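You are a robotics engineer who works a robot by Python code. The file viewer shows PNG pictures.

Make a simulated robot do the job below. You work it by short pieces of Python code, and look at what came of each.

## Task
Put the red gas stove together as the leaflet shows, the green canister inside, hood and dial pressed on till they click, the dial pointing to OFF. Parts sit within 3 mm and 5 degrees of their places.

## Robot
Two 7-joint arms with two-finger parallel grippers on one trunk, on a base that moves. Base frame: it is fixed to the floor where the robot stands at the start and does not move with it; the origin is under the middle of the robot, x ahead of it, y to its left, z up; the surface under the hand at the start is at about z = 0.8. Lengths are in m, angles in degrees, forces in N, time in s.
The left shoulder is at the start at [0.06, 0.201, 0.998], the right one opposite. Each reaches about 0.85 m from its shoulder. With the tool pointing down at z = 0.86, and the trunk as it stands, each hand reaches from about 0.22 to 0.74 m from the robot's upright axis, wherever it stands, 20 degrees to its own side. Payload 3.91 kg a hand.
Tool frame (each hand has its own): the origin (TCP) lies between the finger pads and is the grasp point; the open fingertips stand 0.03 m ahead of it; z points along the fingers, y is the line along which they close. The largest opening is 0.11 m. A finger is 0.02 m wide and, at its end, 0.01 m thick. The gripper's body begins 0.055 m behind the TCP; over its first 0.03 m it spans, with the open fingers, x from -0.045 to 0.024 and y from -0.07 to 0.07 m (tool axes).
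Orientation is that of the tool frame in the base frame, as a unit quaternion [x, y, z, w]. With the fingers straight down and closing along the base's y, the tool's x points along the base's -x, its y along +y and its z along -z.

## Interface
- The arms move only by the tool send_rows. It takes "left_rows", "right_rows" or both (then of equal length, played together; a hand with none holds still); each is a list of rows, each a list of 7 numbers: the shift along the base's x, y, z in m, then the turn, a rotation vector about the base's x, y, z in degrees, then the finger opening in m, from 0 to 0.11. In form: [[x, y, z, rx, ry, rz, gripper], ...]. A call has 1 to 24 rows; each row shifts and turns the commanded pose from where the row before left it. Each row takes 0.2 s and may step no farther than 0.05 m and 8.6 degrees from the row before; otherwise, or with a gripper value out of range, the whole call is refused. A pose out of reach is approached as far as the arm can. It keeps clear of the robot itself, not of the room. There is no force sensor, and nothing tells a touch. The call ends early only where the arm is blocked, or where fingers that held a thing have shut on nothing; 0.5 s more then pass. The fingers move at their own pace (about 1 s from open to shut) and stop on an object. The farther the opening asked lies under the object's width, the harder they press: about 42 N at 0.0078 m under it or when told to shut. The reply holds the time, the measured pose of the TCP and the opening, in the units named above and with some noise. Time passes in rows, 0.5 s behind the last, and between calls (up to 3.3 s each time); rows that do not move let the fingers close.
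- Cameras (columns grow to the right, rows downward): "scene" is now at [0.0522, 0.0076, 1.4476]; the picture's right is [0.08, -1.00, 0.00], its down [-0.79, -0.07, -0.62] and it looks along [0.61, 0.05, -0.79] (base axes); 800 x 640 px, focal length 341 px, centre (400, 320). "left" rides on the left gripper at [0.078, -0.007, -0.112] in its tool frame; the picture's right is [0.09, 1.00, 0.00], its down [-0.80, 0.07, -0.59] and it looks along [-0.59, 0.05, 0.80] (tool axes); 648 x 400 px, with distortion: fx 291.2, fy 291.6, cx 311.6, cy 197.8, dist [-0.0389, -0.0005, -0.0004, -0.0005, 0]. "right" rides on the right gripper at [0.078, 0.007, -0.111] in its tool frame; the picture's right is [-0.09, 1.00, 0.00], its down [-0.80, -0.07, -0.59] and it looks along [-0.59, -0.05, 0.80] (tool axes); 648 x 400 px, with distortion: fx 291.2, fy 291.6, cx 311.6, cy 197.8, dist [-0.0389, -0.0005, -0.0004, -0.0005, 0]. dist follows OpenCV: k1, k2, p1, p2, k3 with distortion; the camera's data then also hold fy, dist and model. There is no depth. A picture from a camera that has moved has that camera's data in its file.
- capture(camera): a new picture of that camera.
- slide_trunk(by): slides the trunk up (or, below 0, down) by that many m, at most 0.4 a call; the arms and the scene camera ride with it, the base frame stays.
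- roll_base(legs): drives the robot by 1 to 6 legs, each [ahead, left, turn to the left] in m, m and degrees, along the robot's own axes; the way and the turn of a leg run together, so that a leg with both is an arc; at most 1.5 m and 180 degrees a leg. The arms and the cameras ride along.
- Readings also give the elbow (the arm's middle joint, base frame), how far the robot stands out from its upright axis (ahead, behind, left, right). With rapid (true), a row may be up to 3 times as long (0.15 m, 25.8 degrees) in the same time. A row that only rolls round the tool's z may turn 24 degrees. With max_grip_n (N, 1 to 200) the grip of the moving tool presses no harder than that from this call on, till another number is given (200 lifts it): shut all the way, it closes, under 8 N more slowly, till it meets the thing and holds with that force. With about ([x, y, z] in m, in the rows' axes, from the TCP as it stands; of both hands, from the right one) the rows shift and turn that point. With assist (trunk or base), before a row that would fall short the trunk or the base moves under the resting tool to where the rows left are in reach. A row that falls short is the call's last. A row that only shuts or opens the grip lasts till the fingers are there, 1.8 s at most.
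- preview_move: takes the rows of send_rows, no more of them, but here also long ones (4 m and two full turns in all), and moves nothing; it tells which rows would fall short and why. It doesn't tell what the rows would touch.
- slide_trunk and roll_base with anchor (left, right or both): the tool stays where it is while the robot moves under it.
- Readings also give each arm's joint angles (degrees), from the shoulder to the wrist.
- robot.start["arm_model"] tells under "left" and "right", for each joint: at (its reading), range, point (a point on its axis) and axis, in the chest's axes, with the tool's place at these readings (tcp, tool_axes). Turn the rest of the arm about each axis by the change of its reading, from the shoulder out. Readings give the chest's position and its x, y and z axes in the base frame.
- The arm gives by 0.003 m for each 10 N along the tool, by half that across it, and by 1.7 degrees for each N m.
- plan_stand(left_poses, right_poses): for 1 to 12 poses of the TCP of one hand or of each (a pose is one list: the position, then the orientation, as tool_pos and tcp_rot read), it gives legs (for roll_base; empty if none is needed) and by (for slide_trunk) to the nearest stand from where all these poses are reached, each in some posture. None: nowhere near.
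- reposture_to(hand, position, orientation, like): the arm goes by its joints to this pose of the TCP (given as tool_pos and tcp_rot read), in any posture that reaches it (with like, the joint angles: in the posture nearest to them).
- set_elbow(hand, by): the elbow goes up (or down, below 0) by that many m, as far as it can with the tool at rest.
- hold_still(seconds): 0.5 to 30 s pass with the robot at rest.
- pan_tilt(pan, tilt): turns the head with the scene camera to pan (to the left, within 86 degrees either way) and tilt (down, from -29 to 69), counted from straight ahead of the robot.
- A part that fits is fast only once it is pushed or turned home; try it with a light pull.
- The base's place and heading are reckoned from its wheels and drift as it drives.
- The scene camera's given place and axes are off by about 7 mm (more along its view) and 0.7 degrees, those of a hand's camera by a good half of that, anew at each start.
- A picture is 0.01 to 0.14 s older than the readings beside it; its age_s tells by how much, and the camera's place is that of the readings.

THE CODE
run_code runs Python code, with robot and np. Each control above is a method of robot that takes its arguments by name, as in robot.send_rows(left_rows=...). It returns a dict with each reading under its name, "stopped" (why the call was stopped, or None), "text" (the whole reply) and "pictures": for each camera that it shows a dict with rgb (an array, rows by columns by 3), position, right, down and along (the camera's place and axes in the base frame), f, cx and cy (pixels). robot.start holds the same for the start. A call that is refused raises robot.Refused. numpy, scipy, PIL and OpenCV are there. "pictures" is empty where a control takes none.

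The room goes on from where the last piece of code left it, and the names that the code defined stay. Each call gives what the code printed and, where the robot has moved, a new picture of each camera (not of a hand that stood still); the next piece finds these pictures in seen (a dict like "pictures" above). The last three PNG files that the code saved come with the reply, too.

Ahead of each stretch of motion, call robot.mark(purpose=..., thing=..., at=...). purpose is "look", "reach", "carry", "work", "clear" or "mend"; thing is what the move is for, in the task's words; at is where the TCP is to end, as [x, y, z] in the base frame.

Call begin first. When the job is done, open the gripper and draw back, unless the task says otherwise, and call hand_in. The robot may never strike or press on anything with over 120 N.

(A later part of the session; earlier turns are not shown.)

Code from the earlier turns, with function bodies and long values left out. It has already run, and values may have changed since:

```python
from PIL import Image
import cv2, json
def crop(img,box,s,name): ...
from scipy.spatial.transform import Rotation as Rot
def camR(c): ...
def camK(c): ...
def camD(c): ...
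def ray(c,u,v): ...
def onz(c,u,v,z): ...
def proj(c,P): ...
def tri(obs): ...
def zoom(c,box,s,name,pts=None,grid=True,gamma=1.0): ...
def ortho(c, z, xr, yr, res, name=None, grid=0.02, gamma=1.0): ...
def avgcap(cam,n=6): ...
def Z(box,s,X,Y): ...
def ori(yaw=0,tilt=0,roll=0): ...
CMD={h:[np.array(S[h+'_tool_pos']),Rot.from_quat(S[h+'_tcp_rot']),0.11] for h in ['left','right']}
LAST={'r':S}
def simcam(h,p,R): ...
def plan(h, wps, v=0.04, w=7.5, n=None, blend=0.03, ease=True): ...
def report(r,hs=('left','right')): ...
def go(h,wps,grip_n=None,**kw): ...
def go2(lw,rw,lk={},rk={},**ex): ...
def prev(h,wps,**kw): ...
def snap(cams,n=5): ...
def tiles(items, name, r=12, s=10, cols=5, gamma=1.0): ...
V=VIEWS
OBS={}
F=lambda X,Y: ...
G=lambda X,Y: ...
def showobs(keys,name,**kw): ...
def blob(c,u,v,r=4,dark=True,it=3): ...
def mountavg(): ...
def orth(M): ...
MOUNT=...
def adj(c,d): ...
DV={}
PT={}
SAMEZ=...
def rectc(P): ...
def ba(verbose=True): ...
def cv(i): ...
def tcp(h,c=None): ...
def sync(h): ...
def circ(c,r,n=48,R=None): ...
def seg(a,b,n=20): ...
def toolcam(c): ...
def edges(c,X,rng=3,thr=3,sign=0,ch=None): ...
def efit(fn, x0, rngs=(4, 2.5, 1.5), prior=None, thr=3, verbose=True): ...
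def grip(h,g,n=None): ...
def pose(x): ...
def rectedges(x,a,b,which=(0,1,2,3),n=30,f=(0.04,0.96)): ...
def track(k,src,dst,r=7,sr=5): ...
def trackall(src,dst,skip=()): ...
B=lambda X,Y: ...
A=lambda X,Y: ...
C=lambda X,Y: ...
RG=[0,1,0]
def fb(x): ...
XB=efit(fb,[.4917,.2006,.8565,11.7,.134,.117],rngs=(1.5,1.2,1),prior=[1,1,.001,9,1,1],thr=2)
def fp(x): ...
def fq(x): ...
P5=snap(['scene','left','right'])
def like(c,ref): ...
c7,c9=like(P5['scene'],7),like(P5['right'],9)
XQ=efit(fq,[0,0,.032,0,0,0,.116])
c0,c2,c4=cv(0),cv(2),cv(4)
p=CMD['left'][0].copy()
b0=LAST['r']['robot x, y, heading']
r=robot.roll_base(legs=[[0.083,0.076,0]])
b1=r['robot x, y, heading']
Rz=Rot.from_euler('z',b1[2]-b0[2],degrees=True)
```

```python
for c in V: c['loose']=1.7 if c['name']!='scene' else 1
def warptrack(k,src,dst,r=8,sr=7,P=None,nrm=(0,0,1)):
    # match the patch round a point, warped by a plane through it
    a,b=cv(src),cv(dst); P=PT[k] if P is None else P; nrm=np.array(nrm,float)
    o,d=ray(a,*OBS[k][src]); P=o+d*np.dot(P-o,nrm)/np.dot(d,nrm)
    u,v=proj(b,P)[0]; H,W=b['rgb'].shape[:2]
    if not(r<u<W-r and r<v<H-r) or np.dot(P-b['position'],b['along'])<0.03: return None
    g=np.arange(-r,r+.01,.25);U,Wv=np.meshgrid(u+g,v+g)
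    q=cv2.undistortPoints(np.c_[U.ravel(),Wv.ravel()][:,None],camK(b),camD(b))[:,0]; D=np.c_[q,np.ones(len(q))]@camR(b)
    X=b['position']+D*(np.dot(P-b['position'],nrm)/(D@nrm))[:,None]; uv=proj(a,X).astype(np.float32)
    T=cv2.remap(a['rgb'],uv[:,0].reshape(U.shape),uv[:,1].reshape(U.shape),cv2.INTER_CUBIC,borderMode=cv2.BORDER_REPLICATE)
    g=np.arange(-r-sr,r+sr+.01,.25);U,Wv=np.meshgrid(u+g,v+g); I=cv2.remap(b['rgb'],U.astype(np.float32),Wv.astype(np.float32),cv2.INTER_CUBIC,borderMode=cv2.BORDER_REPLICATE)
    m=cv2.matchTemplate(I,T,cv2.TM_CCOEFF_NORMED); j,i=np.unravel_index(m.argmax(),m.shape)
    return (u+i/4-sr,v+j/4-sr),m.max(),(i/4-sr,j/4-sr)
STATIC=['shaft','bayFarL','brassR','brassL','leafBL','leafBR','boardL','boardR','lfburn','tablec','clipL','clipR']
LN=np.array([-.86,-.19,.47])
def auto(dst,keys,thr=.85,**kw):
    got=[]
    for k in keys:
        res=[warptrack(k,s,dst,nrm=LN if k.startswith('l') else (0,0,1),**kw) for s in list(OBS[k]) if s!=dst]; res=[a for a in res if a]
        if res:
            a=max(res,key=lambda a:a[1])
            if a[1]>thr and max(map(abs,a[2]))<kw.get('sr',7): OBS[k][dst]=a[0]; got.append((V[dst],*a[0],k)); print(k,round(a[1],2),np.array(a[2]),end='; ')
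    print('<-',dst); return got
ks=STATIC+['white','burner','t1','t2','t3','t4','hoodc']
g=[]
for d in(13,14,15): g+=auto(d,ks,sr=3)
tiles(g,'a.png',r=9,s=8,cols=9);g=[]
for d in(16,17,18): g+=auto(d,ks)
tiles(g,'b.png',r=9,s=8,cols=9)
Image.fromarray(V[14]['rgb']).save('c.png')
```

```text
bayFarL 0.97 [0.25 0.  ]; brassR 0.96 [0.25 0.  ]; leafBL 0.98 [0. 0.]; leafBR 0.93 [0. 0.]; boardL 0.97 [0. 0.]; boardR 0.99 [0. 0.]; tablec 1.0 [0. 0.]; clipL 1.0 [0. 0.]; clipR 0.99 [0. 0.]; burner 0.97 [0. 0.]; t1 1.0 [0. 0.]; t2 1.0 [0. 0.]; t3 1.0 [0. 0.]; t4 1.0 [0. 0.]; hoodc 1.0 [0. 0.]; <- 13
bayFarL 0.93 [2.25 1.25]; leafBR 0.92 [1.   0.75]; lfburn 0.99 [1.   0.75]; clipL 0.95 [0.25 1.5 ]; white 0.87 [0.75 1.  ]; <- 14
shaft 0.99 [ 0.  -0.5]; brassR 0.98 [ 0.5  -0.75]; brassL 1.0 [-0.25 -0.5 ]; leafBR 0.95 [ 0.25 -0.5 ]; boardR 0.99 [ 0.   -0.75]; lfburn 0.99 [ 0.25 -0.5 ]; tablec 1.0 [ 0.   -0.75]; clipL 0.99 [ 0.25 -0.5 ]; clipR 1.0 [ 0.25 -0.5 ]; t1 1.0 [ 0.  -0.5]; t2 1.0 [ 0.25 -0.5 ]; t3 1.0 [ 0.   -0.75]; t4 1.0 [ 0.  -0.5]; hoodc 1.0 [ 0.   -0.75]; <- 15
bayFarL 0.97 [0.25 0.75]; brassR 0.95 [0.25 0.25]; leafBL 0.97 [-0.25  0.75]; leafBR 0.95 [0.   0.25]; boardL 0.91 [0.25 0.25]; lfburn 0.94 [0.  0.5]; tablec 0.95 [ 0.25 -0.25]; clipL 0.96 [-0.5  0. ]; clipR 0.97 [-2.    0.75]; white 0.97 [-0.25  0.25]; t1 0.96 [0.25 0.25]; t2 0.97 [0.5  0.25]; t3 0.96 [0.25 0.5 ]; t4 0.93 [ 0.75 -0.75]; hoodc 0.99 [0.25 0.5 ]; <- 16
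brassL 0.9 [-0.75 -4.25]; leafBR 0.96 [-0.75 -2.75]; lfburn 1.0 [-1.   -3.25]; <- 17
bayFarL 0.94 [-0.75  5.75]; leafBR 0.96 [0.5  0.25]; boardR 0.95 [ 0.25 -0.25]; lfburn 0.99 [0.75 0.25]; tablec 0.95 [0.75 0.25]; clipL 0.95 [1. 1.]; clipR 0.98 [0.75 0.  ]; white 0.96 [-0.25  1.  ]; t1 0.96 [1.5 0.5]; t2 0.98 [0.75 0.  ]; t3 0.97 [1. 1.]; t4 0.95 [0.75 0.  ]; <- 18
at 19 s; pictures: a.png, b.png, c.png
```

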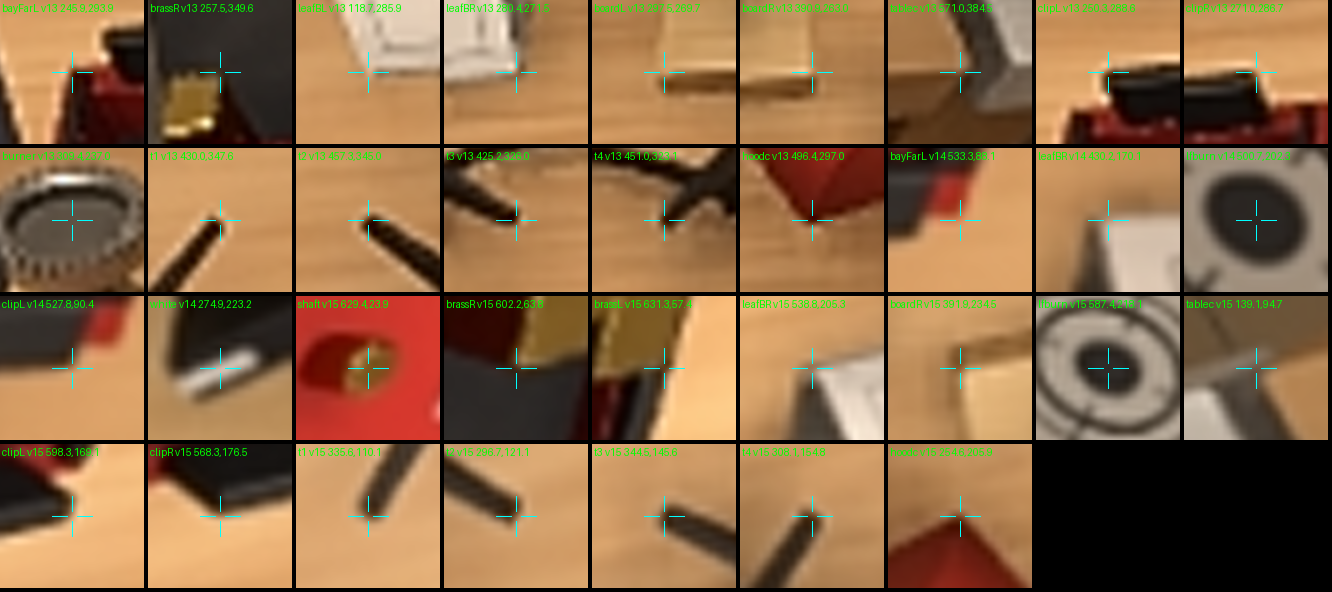

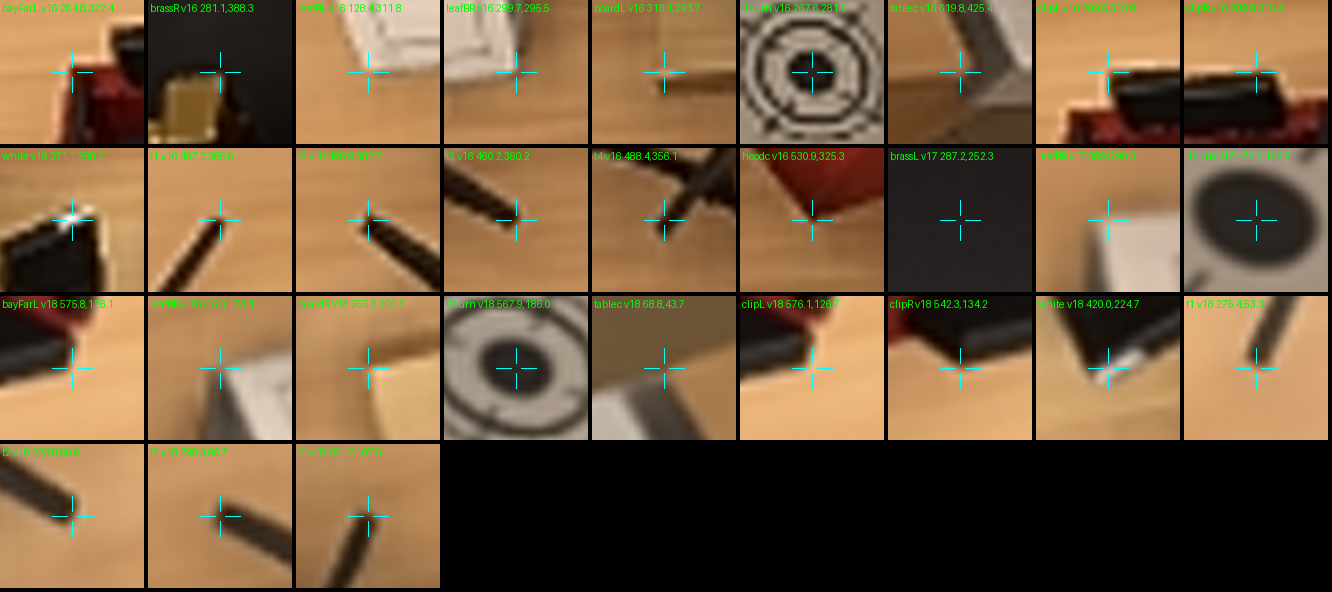

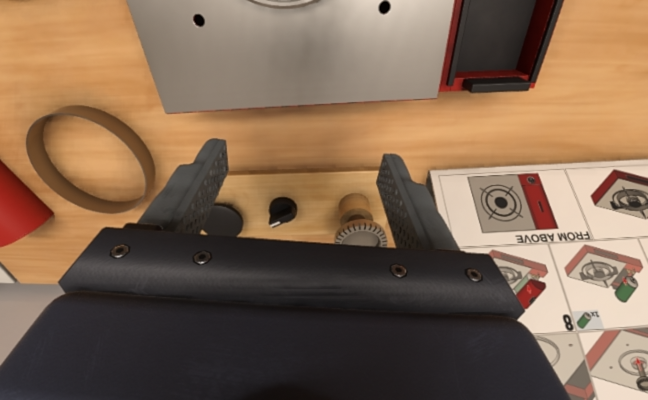

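```python
for k,i in[('brassL',17),('bayFarL',18),('clipR',16)]: OBS[k].pop(i)
Rb=Rot.from_euler('z',11.8,degrees=True)
for k,s,vs in[('p1',(1,-1),(13,14,16,18)),('p2',(1,1),(14,16,18)),('p3',(-1,1),(13,15,16,11)),('p4',(-1,-1),(13,15,16,18,11))]:
    P=np.array([.491,.2005,.8586])+Rb.apply([.067*s[0],.067*s[1],0]); OBS[k]={}
    for i in vs:
        c=cv(i); rr=int(.004*c['f']/np.dot(P-c['position'],c['along'])*1.5+3); OBS[k][i]=blob(c,*proj(c,P)[0],r=rr,it=5)
SAMEZ.append(['p1','p2','p3','p4'])
OBS['boardL'][17]=(344.5,88.3);OBS['boardR'][17]=(93,99.8);OBS['hoodc'][14]=(54.5,214.5)
showobs(['p1','p2','p3','p4','boardL','boardR','hoodc'],'a.png',r=9,s=8,cols=9)
import time;t0=time.time();ba();print(time.time()-t0)
zoom(V[17],(100,80,360,210),5.5,'b.png',gamma=.7)
```

```text
view 0 rms 0.42 dv [-0.   0.1  0.1] [ 0.   -0.01  0.02] [('nearR', [-0.2, -0.7]), ('col', [0.0, -0.8]), ('boardL', [-0.7, 0.2]), ('tablec', [1.9, 1.7])]
view 1 rms 0.25 dv [0.3 0.8 0.7] [ 0.01 -0.02  0.06] []
view 2 rms 0.5 dv [ 0.2 -0.4  1.3] [-0.03 -0.    0.03] [('hoodc', [0.2, 2.9]), ('tablec', [0.8, 0.1])]
view 3 rms 0.06 dv [-0.1  0.  -0. ] [0.01 0.02 0.02] []
view 4 rms 0.16 dv [ 0.4 -0.2 -1.2] [-0.09  0.03 -0.03] []
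view 5 rms 0.17 dv [ 0.7  0.1 -0.3] [ 0.04 -0.1  -0.05] []
view 6 rms 0.08 dv [-0.6  0.9 -0.1] [ 0.04  0.06 -0.06] []
view 7 rms 0.5 dv [ 0.1  0.1 -0.3] [ 0.01 -0.01 -0.03] [('tablec', [1.9, 1.5])]
view 8 rms 0.08 dv [-0.2 -0.4  0.3] [-0.01  0.03 -0.02] []
view 9 rms 0.61 dv [-0.4 -0.   0.2] [ 0.09 -0.02  0.01] [('hoodc', [0.0, 2.8])]
view 11 rms 0.07 dv [-0.5  0.8 -1.1] [0.   0.02 0.03] []
view 13 rms 0.49 dv [ 0.1 -0.1 -0.4] [ 0.02  0.   -0.01] [('tablec', [1.9, 1.5])]
view 14 rms 32.64 dv [ 3.  -0.4 -3.9] [-0.17  0.82 -0.02] [('lfburn', [0.8, -0.0]), ('white', [0.8, 0.1]), ('hoodc', [-68.2, -111.3])]
view 15 rms 0.62 dv [0.  0.2 0.3] [0.03 0.04 0.01] [('hoodc', [0.2, 3.1]), ('tablec', [0.8, 0.3])]
view 16 rms 0.82 dv [-0.1 -0.1  0.7] [-0.05  0.   -0.  ] [('boardL', [-0.8, 0.5]), ('t4', [-0.6, 1.0]), ('hoodc', [-3.2, -2.9]), ('tablec', [0.4, 0.8])]
view 17 rms 0.27 dv [-0.3  0.9  0.1] [ 0.09 -0.06  0.05] []
view 18 rms 0.96 dv [-1.3 -1.3  1.6] [ 0.03 -0.05  0.04] [('tablec', [4.0, 2.5]), ('p1', [-0.3, -0.8]), ('p2', [0.8, -0.5])]
left fing [ 0.3  0.5 -0.1  0.1  0.1 -0.   0.2 -0.3  0.3  0.6  0.2  0.3  0.3 -0.   0.1 -0.3] scr [-0.2 -0.1 -0.3 -0.1 -0.3 -0.4 -0.4 -0.2]
right fing [ 0.1 -1.  -0.1  0.6  0.1 -0.2 -0.3 -0.3] scr [-0.2 -0.2  0.2  0.   0.3  0.6 -0.1  0.2]
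cost 1531.7307659915161 tool [ 0.0092  0.0295  0.0005 -0.      0.0219 -0.0628  0.0465  0.0256]
scene [ -2.    0.  -14.9] [-0.07  0.04 -0.  ] sd [1.1 1.5 1.4] [0.12 0.08 0.07]
left [ 4.7 -0.  -2.9] [-0.14  0.08  0.4 ] sd [0.2 0.6 1.2] [0.13 0.07 0.06]
right [-0.5 -2.3  7.8] [ 0.4  -0.28  0.42] sd [0.2 0.5 1.1] [0.12 0.07 0.06]
socket [0.4914 0.2011 0.8412] [0.8 0.5 1.4]
farL [0.5996 0.3436 0.8547] [1.  0.6 1.4]
farR [0.6474 0.1142 0.8543] [1.  0.6 1.4]
nearR [0.385  0.0594 0.8543] [0.8 0.6 1.4]
nearL [0.3372 0.289  0.8546] [0.8 0.8 1.4]
shaft [0.3583 0.3474 0.8636] [0.8 1.4 1.8]
bayFarL [0.58   0.4364 0.8359] [0.9 0.7 1.5]
nearRbot [0.3853 0.0594 0.8083] [1.  0.7 2.3]
brassR [0.4072 0.3375 0.8596] [0.7 0.5 1.2]
brassL [0.3994 0.3752 0.8597] [0.7 0.6 1.2]
h1 [0.5057 0.5295 0.81  ] [0.9 0.6 1.3]
h2 [0.5304 0.661  0.8101] [1.  0.8 1.3]
h3 [0.3993 0.6859 0.8101] [0.8 0.8 1.3]
h4 [0.3744 0.5547 0.8099] [0.8 0.6 1.3]
c1 [0.5625 0.4695 0.8099] [1.  0.7 1.3]
c2 [0.6044 0.6966 0.8101] [1.1 0.9 1.3]
col [0.4525 0.6078 0.8207] [0.8 0.6 1.3]
leafBL [0.6055 0.802  0.804 ] [1.2 1.1 1.4]
leafBR [0.695  0.3921 0.8041] [1.  0.6 1.3]
leafTL [0.7498 0.8305 1.0658] [11.3 13.4  4.7]
boardL [0.6991 0.3464 0.8091] [1.  0.6 1.4]
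boardR [0.7469 0.0931 0.8097] [1.2 0.6 1.4]
lfburn [0.7017 0.4671 0.8439] [1.  0.6 1.3]
white [0.7792 0.2149 0.836 ] [1.3 0.6 1.5]
burner [0.7561 0.311  0.8778] [1.3 0.7 1.5]
t1 [ 0.4524 -0.0214  0.8454] [0.9 0.5 1.5]
t2 [ 0.4645 -0.0801  0.8452] [0.9 0.6 1.5]
t3 [ 0.5105 -0.0091  0.8455] [0.9 0.5 1.4]
t4 [ 0.5224 -0.0675  0.8455] [1.  0.6 1.5]
hoodc [ 0.7194 -0.2122  0.7268] [17.   6.1 18.6]
tablec [ 0.4258 -0.3453  0.7708] [1.8 3.2 5.2]
clipL [0.5792 0.4174 0.8569] [0.8 0.6 1.3]
clipR [0.5891 0.3691 0.857 ] [0.9 0.6 1.3]
g3 [0.4134 0.2537 0.8925] [0.7 0.7 1.6]
g4 [0.4395 0.1215 0.8934] [0.8 0.5 1.5]
p1 [0.5667 0.1471 0.8618] [0.9 0.6 1.4]
p2 [0.5404 0.2793 0.861 ] [0.9 0.6 1.4]
p3 [0.4108 0.2517 0.8607] [0.8 0.7 1.4]
p4 [0.4379 0.1208 0.8605] [0.8 0.5 1.4]
13.945585012435913
at 19 s; pictures: a.png, b.png
```

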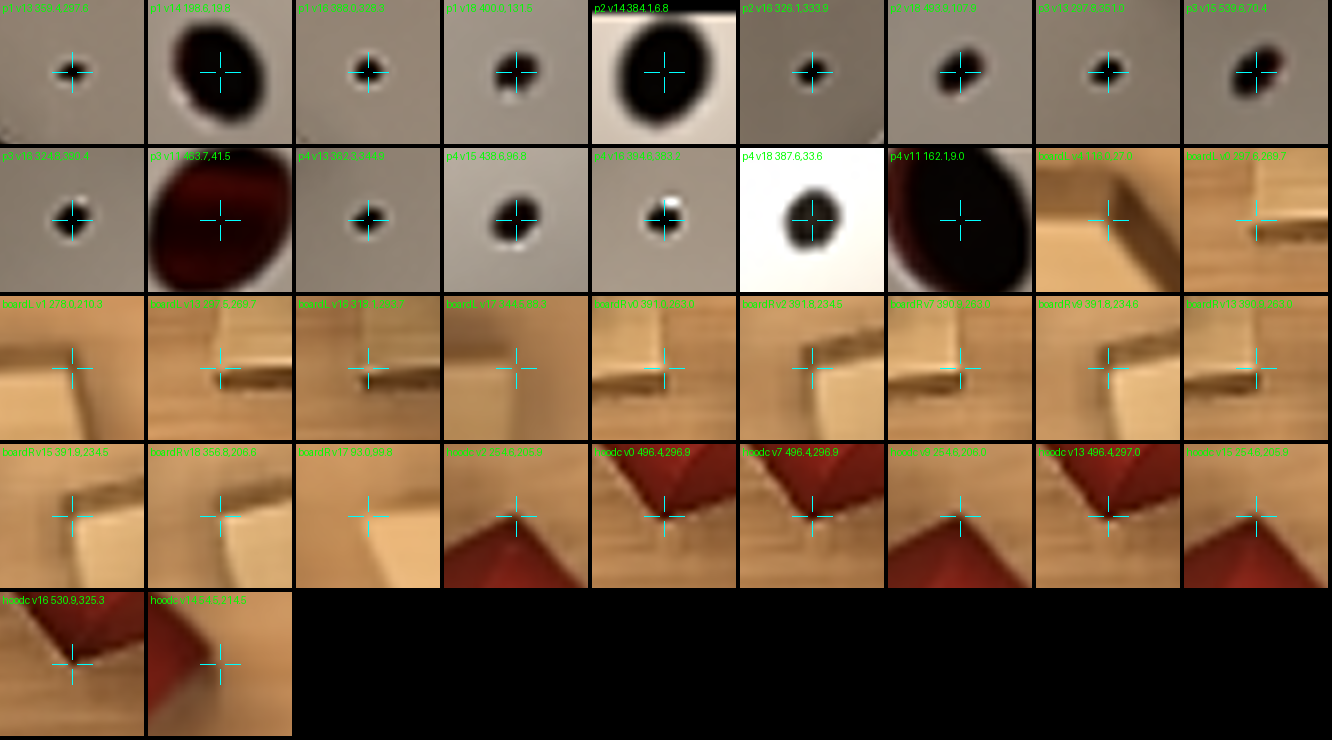

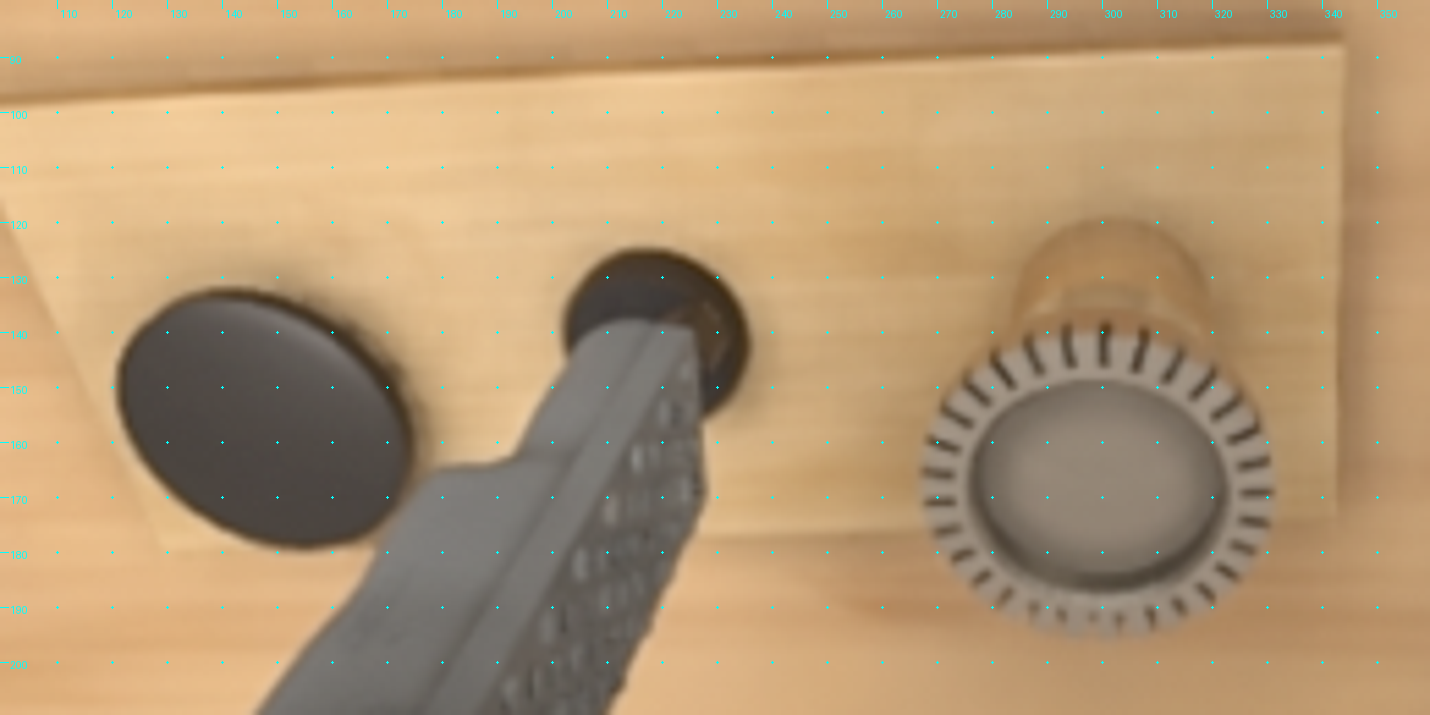

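```python
OBS['hoodc'].pop(14);OBS['boardL'][17]=(344.2,87.6);OBS['boardR'][17]=(92.6,99)
t=toolcam(V[11])
for k,s in[('p3',1),('p4',-1)]: OBS[k][11]=tuple(proj(t,XQ[:3]+pose(XQ).apply([.067,s*.067,0]))[0]);print(OBS[k][11])
for k in['hoodc','tablec']:PT.pop(k)
ba()
c4,c17,c16,c14,c18,c0=cv(4),cv(17),cv(16),cv(14),cv(18),cv(0)
XBU=efit(lambda x:[(c,circ(x[:3],x[3])) for c in(c17,c4,c16)],[.756,.311,.878,.0205],rngs=(2,1.5,1))
efit(lambda x:[(c17,circ(XBU[:3],x[0]))],[.028])
XCAP=efit(lambda x:[(c,np.roll(circ(x[:3],x[3]),12,0)[:24],1) for c in(c17,c18,c16,c0)],[.80,.146,.82,.027],rngs=(4,2,1))
zoom(c4,(0,10,170,120),8,'a.png',gamma=.7,pts=proj(c4,np.r_[circ(XBU[:3],.028),circ(XBU[:3]-[0,0,.012],.028),circ([*XBU[:2],.809],.02),circ([*XBU[:2],.838],.02),circ([*XBU[:2],.838],.011),circ(XCAP[:3],XCAP[3]),circ(XCAP[:3]-[0,0,.006],XCAP[3])]))
```

```text
(np.float64(463.80568969445335), np.float64(41.96941879950839))
(np.float64(161.29089352657815), np.float64(9.463260685037739))
view 0 rms 0.25 dv [0.  0.  0.1] [ 0.   -0.    0.02] [('col', [-0.0, -0.7])]
view 1 rms 0.22 dv [0.4 0.9 0.1] [-0.02  0.07  0.08] []
view 2 rms 0.19 dv [ 0.5 -0.3  0.9] [-0.02 -0.03  0.03] []
view 3 rms 0.02 dv [-0.  0. -0.] [0.   0.01 0.01] []
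view 4 rms 0.2 dv [ 0.3 -0.3 -1. ] [-0.13 -0.01 -0.05] []
view 5 rms 0.17 dv [ 0.6 -0.1 -0.4] [ 0.02 -0.09 -0.03] []
view 6 rms 0.07 dv [-0.6  0.5 -0.1] [ 0.    0.08 -0.05] []
view 7 rms 0.25 dv [ 0.1  0.1 -0.1] [0.01 0.   0.  ] []
view 8 rms 0.09 dv [-0.2 -0.5  0.1] [-0.01  0.04 -0.04] []
view 9 rms 0.18 dv [ 0.   0.4 -0.2] [ 0.06 -0.02 -0.01] []
view 11 rms 0.04 dv [-0.2  0.2 -0.4] [-0.    0.02 -0.02] []
view 13 rms 0.25 dv [ 0.1 -0.  -0.2] [0.01 0.01 0.01] []
view 14 rms 0.27 dv [ 0.  -1.3 -0.5] [-0.03  0.12 -0.01] []
view 15 rms 0.22 dv [ 0.2  0.4 -0.1] [0.04 0.   0.  ] []
view 16 rms 0.35 dv [-0.2 -0.1  0.2] [-0.03 -0.01 -0.03] [('boardL', [-0.8, 0.5]), ('t4', [-0.4, 1.3])]
view 17 rms 0.27 dv [-0.1  1.   0.5] [ 0.12 -0.07  0.07] []
view 18 rms 0.28 dv [-0.6 -0.5  0.6] [-0.01  0.02 -0.  ] [('white', [0.7, -0.4])]
left fing [ 0.2  0.3 -0.2 -0.   0.1 -0.   0.2 -0.3  0.3  0.5  0.2  0.2  0.2 -0.1  0.  -0.3] scr [-0.2  0.1 -0.1  0.  -0.1 -0.3 -0.3 -0.1]
right fing [ 0.1 -0.6 -0.   1.   0.1 -0.2 -0.2 -0.3] scr [-0.1 -0.1  0.1  0.   0.1  0.4 -0.1 -0.1]
cost 107.86031134876848 tool [ 0.0092  0.0295  0.0005 -0.      0.0212 -0.0624  0.047   0.0259]
scene [ -0.8  -0.7 -13.5] [-0.05  0.13  0.09] sd [1.  1.4 1.4] [0.12 0.08 0.07]
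left [ 4.6  0.  -2.9] [-0.15  0.02  0.42] sd [0.2 0.6 1.2] [0.13 0.07 0.06]
right [-0.3 -2.1  7.8] [ 0.27 -0.17  0.36] sd [0.2 0.5 1.1] [0.11 0.07 0.06]
socket [0.491  0.2008 0.8419] [0.8 0.5 1.4]
farL [0.5992 0.3432 0.8553] [0.9 0.6 1.4]
farR [0.6468 0.114  0.855 ] [1.  0.6 1.4]
nearR [0.3846 0.0595 0.855 ] [0.8 0.6 1.4]
nearL [0.337  0.2888 0.8554] [0.8 0.7 1.4]
shaft [0.3582 0.3465 0.8652] [0.8 1.3 1.7]
bayFarL [0.5801 0.4363 0.8355] [0.9 0.7 1.4]
nearRbot [0.384  0.059  0.8121] [1.  0.6 2.3]
brassR [0.4069 0.337  0.8602] [0.7 0.5 1.2]
brassL [0.3991 0.3747 0.8604] [0.7 0.5 1.2]
h1 [0.5055 0.5294 0.8097] [0.9 0.6 1.3]
h2 [0.5301 0.661  0.8098] [0.9 0.7 1.3]
h3 [0.3988 0.6859 0.8098] [0.8 0.8 1.3]
h4 [0.374  0.5545 0.8097] [0.8 0.6 1.3]
c1 [0.5625 0.4694 0.8097] [0.9 0.7 1.3]
c2 [0.6041 0.6968 0.8098] [1.1 0.9 1.3]
col [0.4522 0.6077 0.8204] [0.8 0.6 1.3]
leafBL [0.6053 0.8024 0.8034] [1.2 1.1 1.4]
leafBR [0.6953 0.3925 0.8035] [1.  0.6 1.3]
leafTL [0.7466 0.8272 1.0669] [11.3 13.4  4.7]
boardL [0.6992 0.3465 0.8085] [1.  0.5 1.4]
boardR [0.7468 0.0929 0.8091] [1.2 0.6 1.4]
lfburn [0.702  0.4675 0.8433] [0.9 0.6 1.3]
white [0.7795 0.2158 0.8352] [1.3 0.6 1.6]
burner [0.7562 0.3116 0.8772] [1.3 0.7 1.5]
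t1 [ 0.4513 -0.0212  0.8474] [0.8 0.5 1.4]
t2 [ 0.4632 -0.0797  0.8474] [0.9 0.6 1.4]
t3 [ 0.5095 -0.0089  0.8471] [0.9 0.5 1.4]
t4 [ 0.5208 -0.0672  0.8476] [1.  0.6 1.5]
hoodc [ 0.6546 -0.1893  0.7982] [1.9 1.  2.2]
tablec [ 0.4168 -0.3289  0.7982] [1.1 1.3 2.1]
clipL [0.5794 0.4173 0.8565] [0.8 0.6 1.3]
clipR [0.5892 0.369  0.8568] [0.9 0.6 1.3]
g3 [0.4132 0.2532 0.8935] [0.7 0.7 1.6]
g4 [0.4393 0.1215 0.8939] [0.8 0.5 1.5]
p1 [0.5687 0.1478 0.8604] [0.9 0.5 1.3]
p2 [0.5416 0.2789 0.8603] [0.8 0.5 1.4]
p3 [0.4108 0.252  0.8602] [0.8 0.6 1.3]
p4 [0.4379 0.121  0.8601] [0.8 0.5 1.3]
fit [0.7567 0.3123 0.8777 0.0207] med [(46, 0.43), (33, 0.22), (45, 0.2)]
fit [0.029] med [(45, 0.64)]
fit [0.8022 0.1469 0.8242 0.0318] med [(8, 0.22), (11, 0.18), (22, 0.04), (22, 0.09)]
at 19 s; pictures: a.png
```

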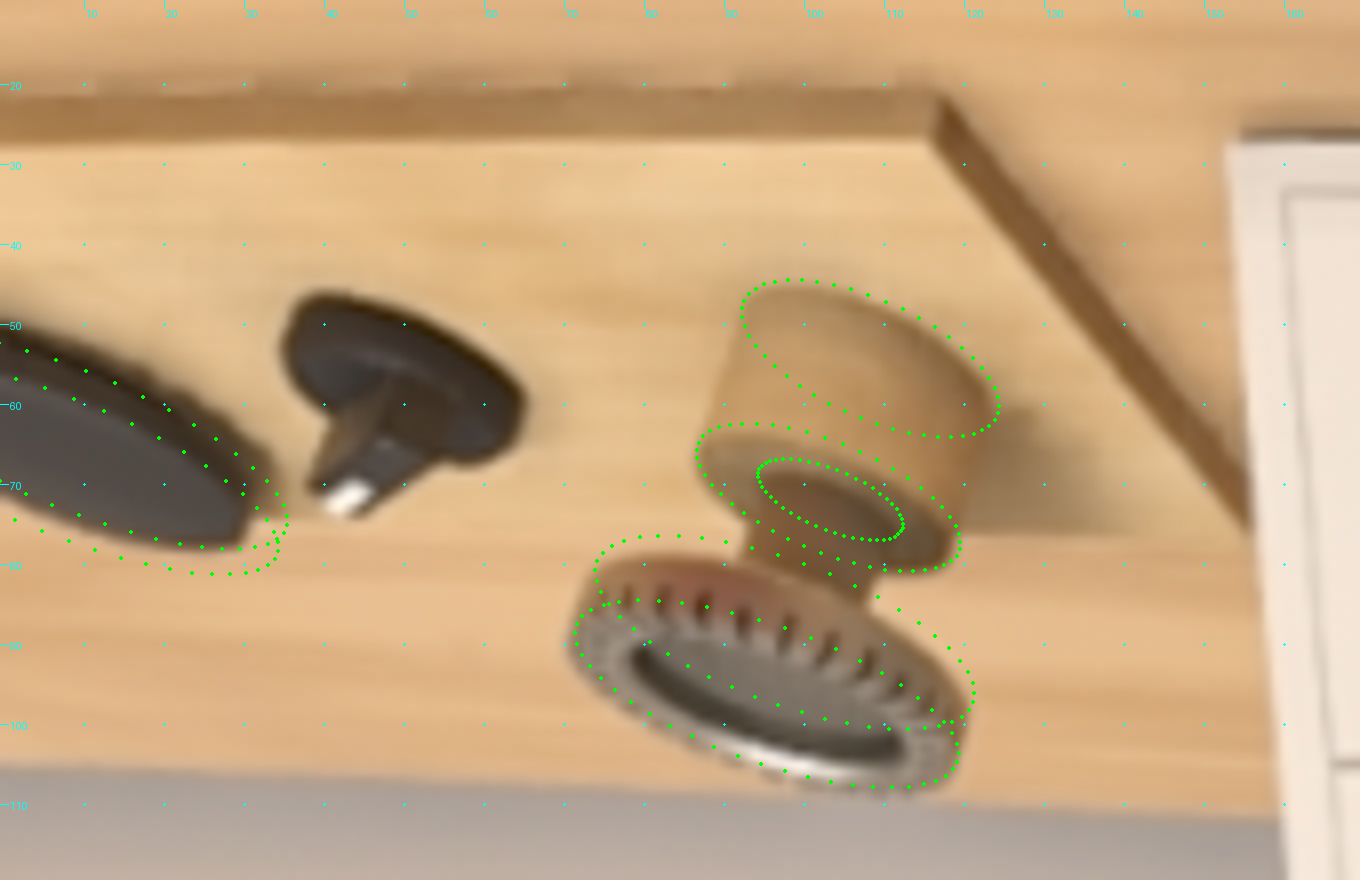

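```python
zoom(V[14],(120,0,470,130),4.4,'a.png');zoom(V[16],(250,295,440,445),6.5,'b.png');zoom(V[18],(325,0,610,185),4.8,'c.png')
c0,c1,c2,c13,c15=cv(0),cv(1),cv(2),cv(13),cv(15)
XB=efit(fb,XB,rngs=(1.5,1.2,1),thr=2)
def fp2(x):
    e=rectedges(x,x[6],x[7]);R=pose(x)
    return [(c14,e[0],0,[0,0,1]),(c14,e[1][:7]),(c14,e[3][-7:],0,RG),(c16,e[0]),(c16,e[1],0,RG),(c16,e[3],0,RG),(c15,e[1][15:],0,RG),(c15,e[2],0,RG),(c15,e[3],0,RG),(c18,e[1][:20],0,RG),(c18,e[3][12:],0,RG)]
XP=efit(fp2,[.4905,.2005,.859,11.7,0,0,.134,.116],rngs=(2,1.5,1))
```

```text
fit [ 0.4913  0.2011  0.856  11.6362  0.1347  0.1173] med [(25, 0.21), (26, 0.2), (30, 0.3), (9, 0.29), (29, 0.1), (30, 0.1), (12, 0.11), (20, 0.1), (22, 0.1)]
fit [ 0.4897  0.2003  0.8601 11.6104 -0.2339 -0.2549  0.1335  0.1162] med [(30, 0.11), (7, 0.18), (7, 0.4), (30, 0.1), (30, 0.25), (30, 0.11), (15, 0.21), (30, 0.1), (30, 0.09), (20, 0.1), (18, 0.01)]
at 19 s; pictures: a.png, b.png, c.png
```

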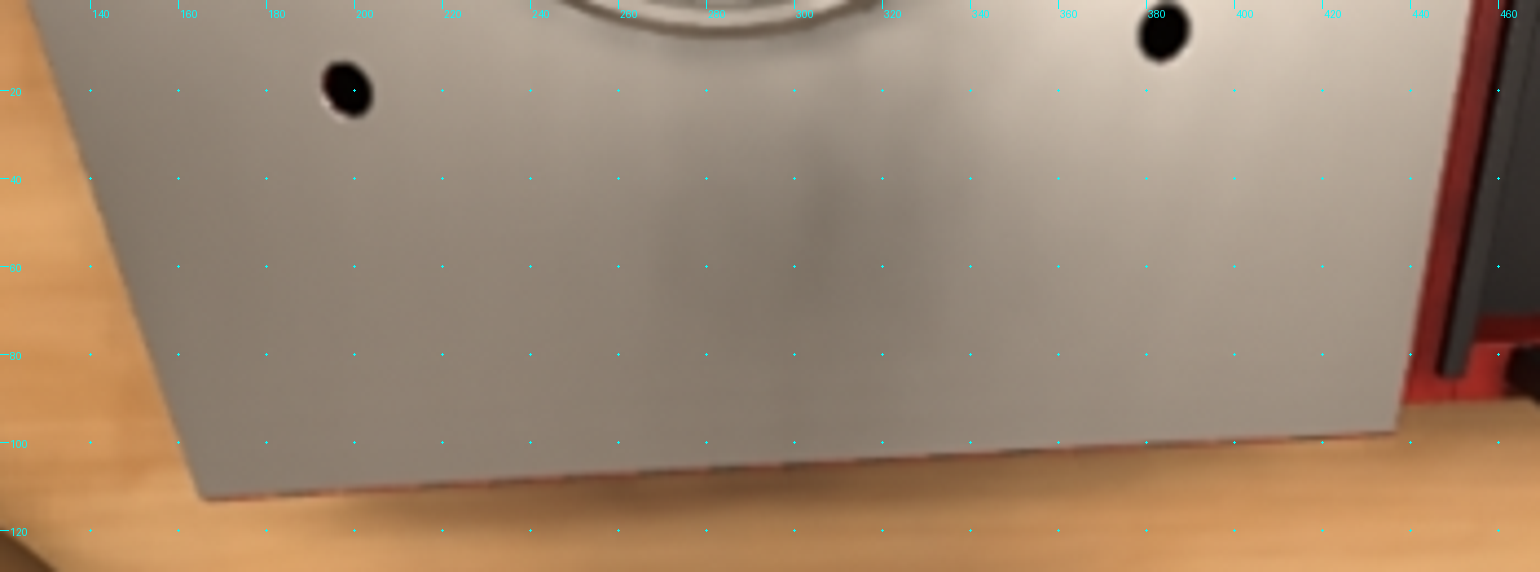

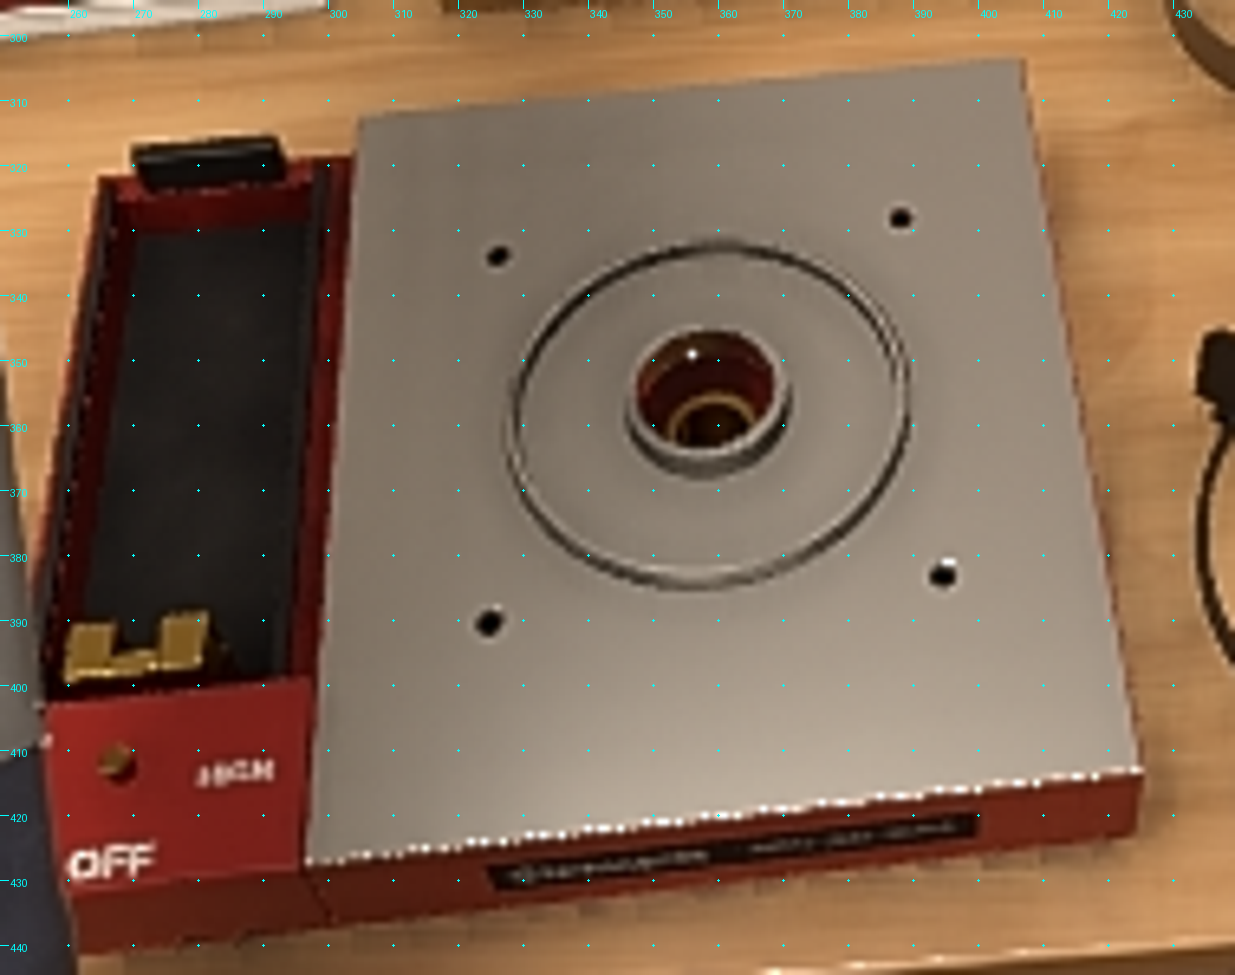

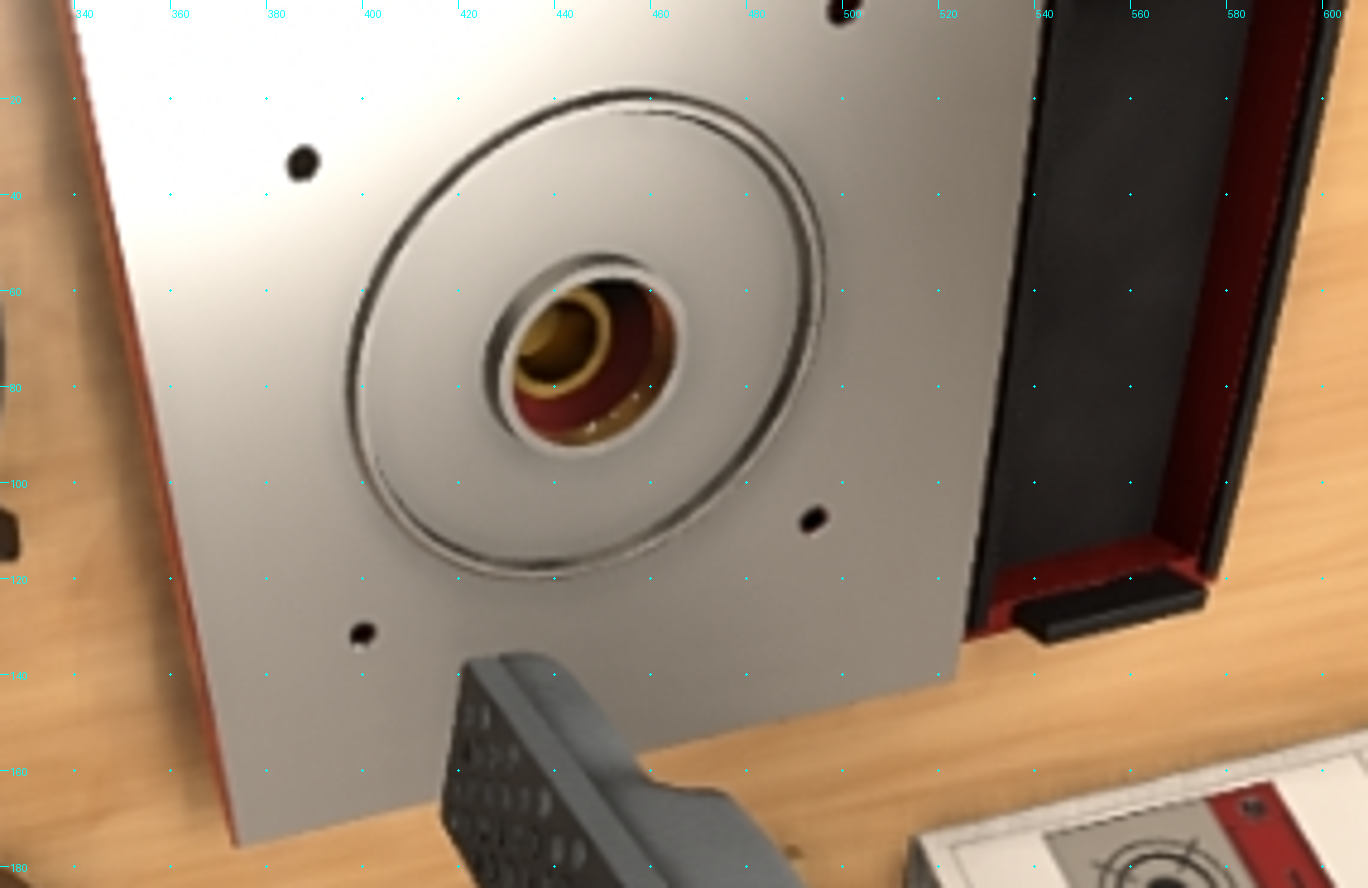

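```python
def truetcp(i):
    c=adj(V[i],DV[i]);h=V[i]['name'];Rt=camR(c).T@MOUNT[h][1];return np.array(c['position'])-Rt@MOUNT[h][0],Rot.from_matrix(Rt)
for h,i in(('left',17),('right',18)):
    p,R=truetcp(i);print(h,p,LAST['r'][h+'_tool_pos'],np.degrees((R*CMD[h][1].inv()).as_rotvec()))
    CMD[h][0]=(2*p+np.array(LAST['r'][h+'_tool_pos']))/3
CMD['left'][1]=ori(3.05);CMD['right'][1]=ori(0.1)
tg=np.array([.7567,.3121,.892])
prev('left',[(tg+[0,0,.05],None),(tg,None,0.078)])
go('left',[(tg+[0,0,.05],None),(tg,None,0.078)],v=0.035)
P8=snap(['left']);t=toolcam(P8['left'])
x=efit(lambda x:[(t,circ(x[:3],.0207))],[0,0,.0143],rngs=(5,3,1.5))
zoom(t,(190,70,420,230),5.5,'a.png',pts=proj(t,np.r_[circ(x[:3],.0207),circ(x[:3],.028)]),gamma=.8)
```

```text
left [0.7018 0.3115 0.9897] [0.7011, 0.3111, 0.991] [-0.1536 -0.1717 -0.1378]
right [0.4572 0.0264 1.1588] [0.4581, 0.0261, 1.1589] [-0.0993  0.0793 -0.3105]
5 rows: every row is in reach
t 20.3 stopped: None
left [0.7565 0.3128 0.892 ] err mm [-0.2  0.7  0. ] rot err [-0.11 -0.12 -0.07] gap 0.0788 q [-2.3, 63.5, -7.6, 35.0, -13.2, 81.2, 3.8]
view 19 left
fit [-0.     -0.0005  0.0144] med [(45, 0.23)]
at 20 s; pictures: scene, left, a.png
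```

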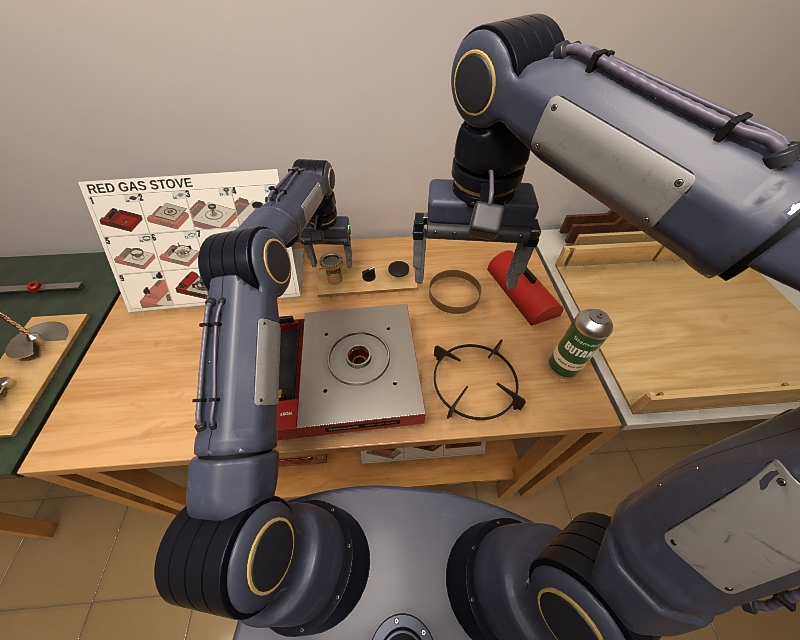

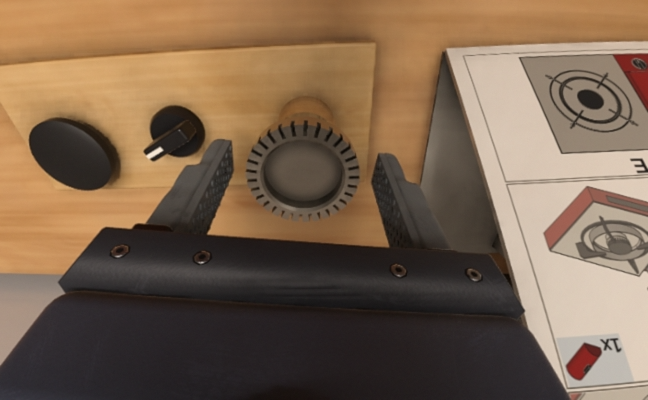

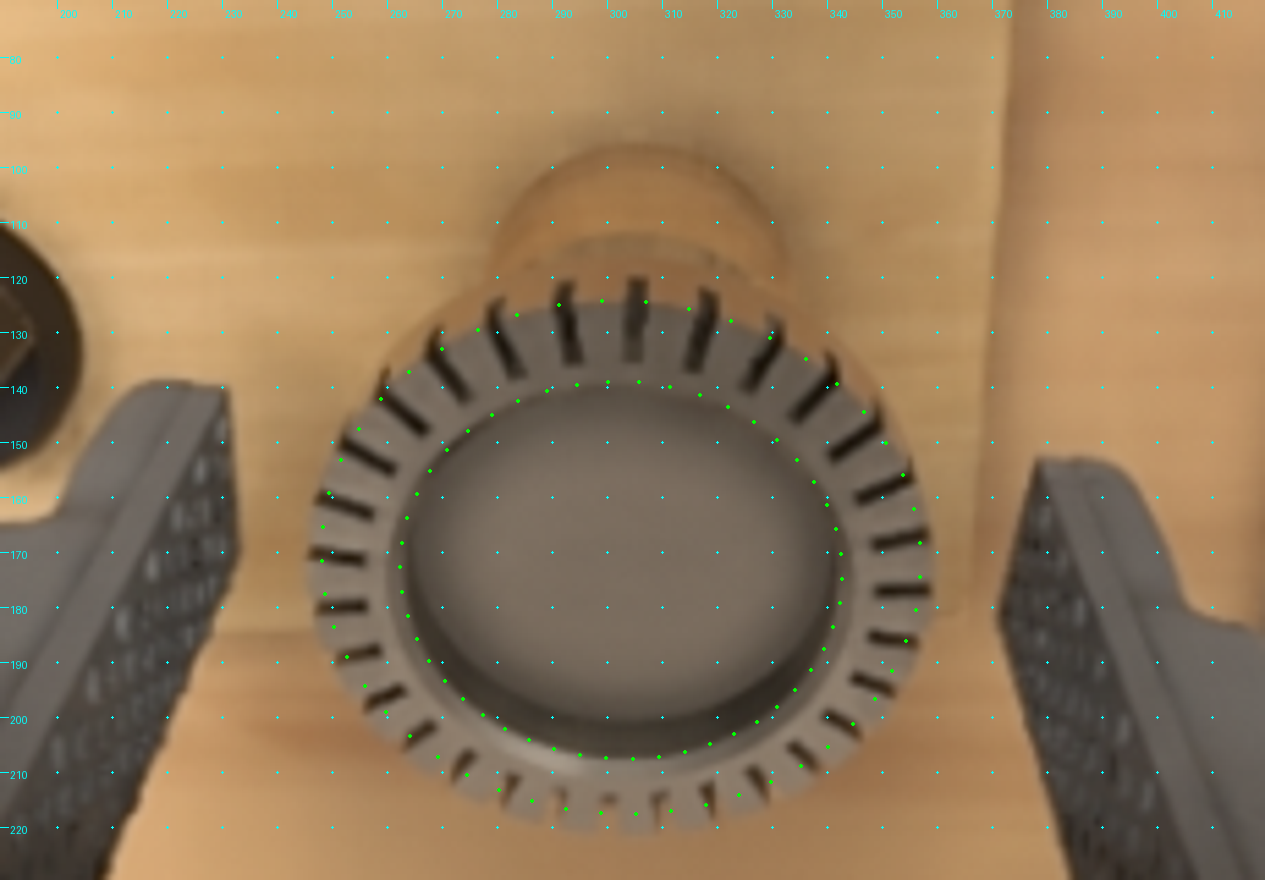

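```python
r=grip('left',0.0,30)
if 0.05<r['left_finger_gap']<0.062:
    robot.mark(purpose='carry',thing='burner',at=[0.4913,0.201,0.897])
    go('left',[(tg+[0,0,.10],None),((.4913,.2008,.992),ori(11.7)),((.4913,.2008,.955),None)],v=0.036,blend=0.035)
    P9=snap(['scene','left','right'])
    zoom(P9['scene'],(315,300,405,390),10,'a.png');zoom(P9['right'],(400,30,520,150),8,'b.png');zoom(P9['left'],(200,50,410,230),5.5,'c.png')
```

```text
t 22.2 stopped: None
left [0.7564 0.3126 0.8922] err mm [-0.3  0.5  0.2] rot err [-0.22 -0.24 -0.07] gap 0.056 q [-2.3, 63.5, -7.6, 35.1, -13.2, 81.1, 3.8]
t 25.4 stopped: None
left [0.4891 0.2029 0.9572] err mm [-2.2  2.1  2.2] rot err [-0.01  0.11  0.01] gap 0.056 q [-27.5, 20.9, -9.3, 106.4, -18.1, 60.7, 40.2]
view 20 scene
view 21 left
view 22 right
at 25 s; pictures: scene, left, a.png, b.png, c.png
```

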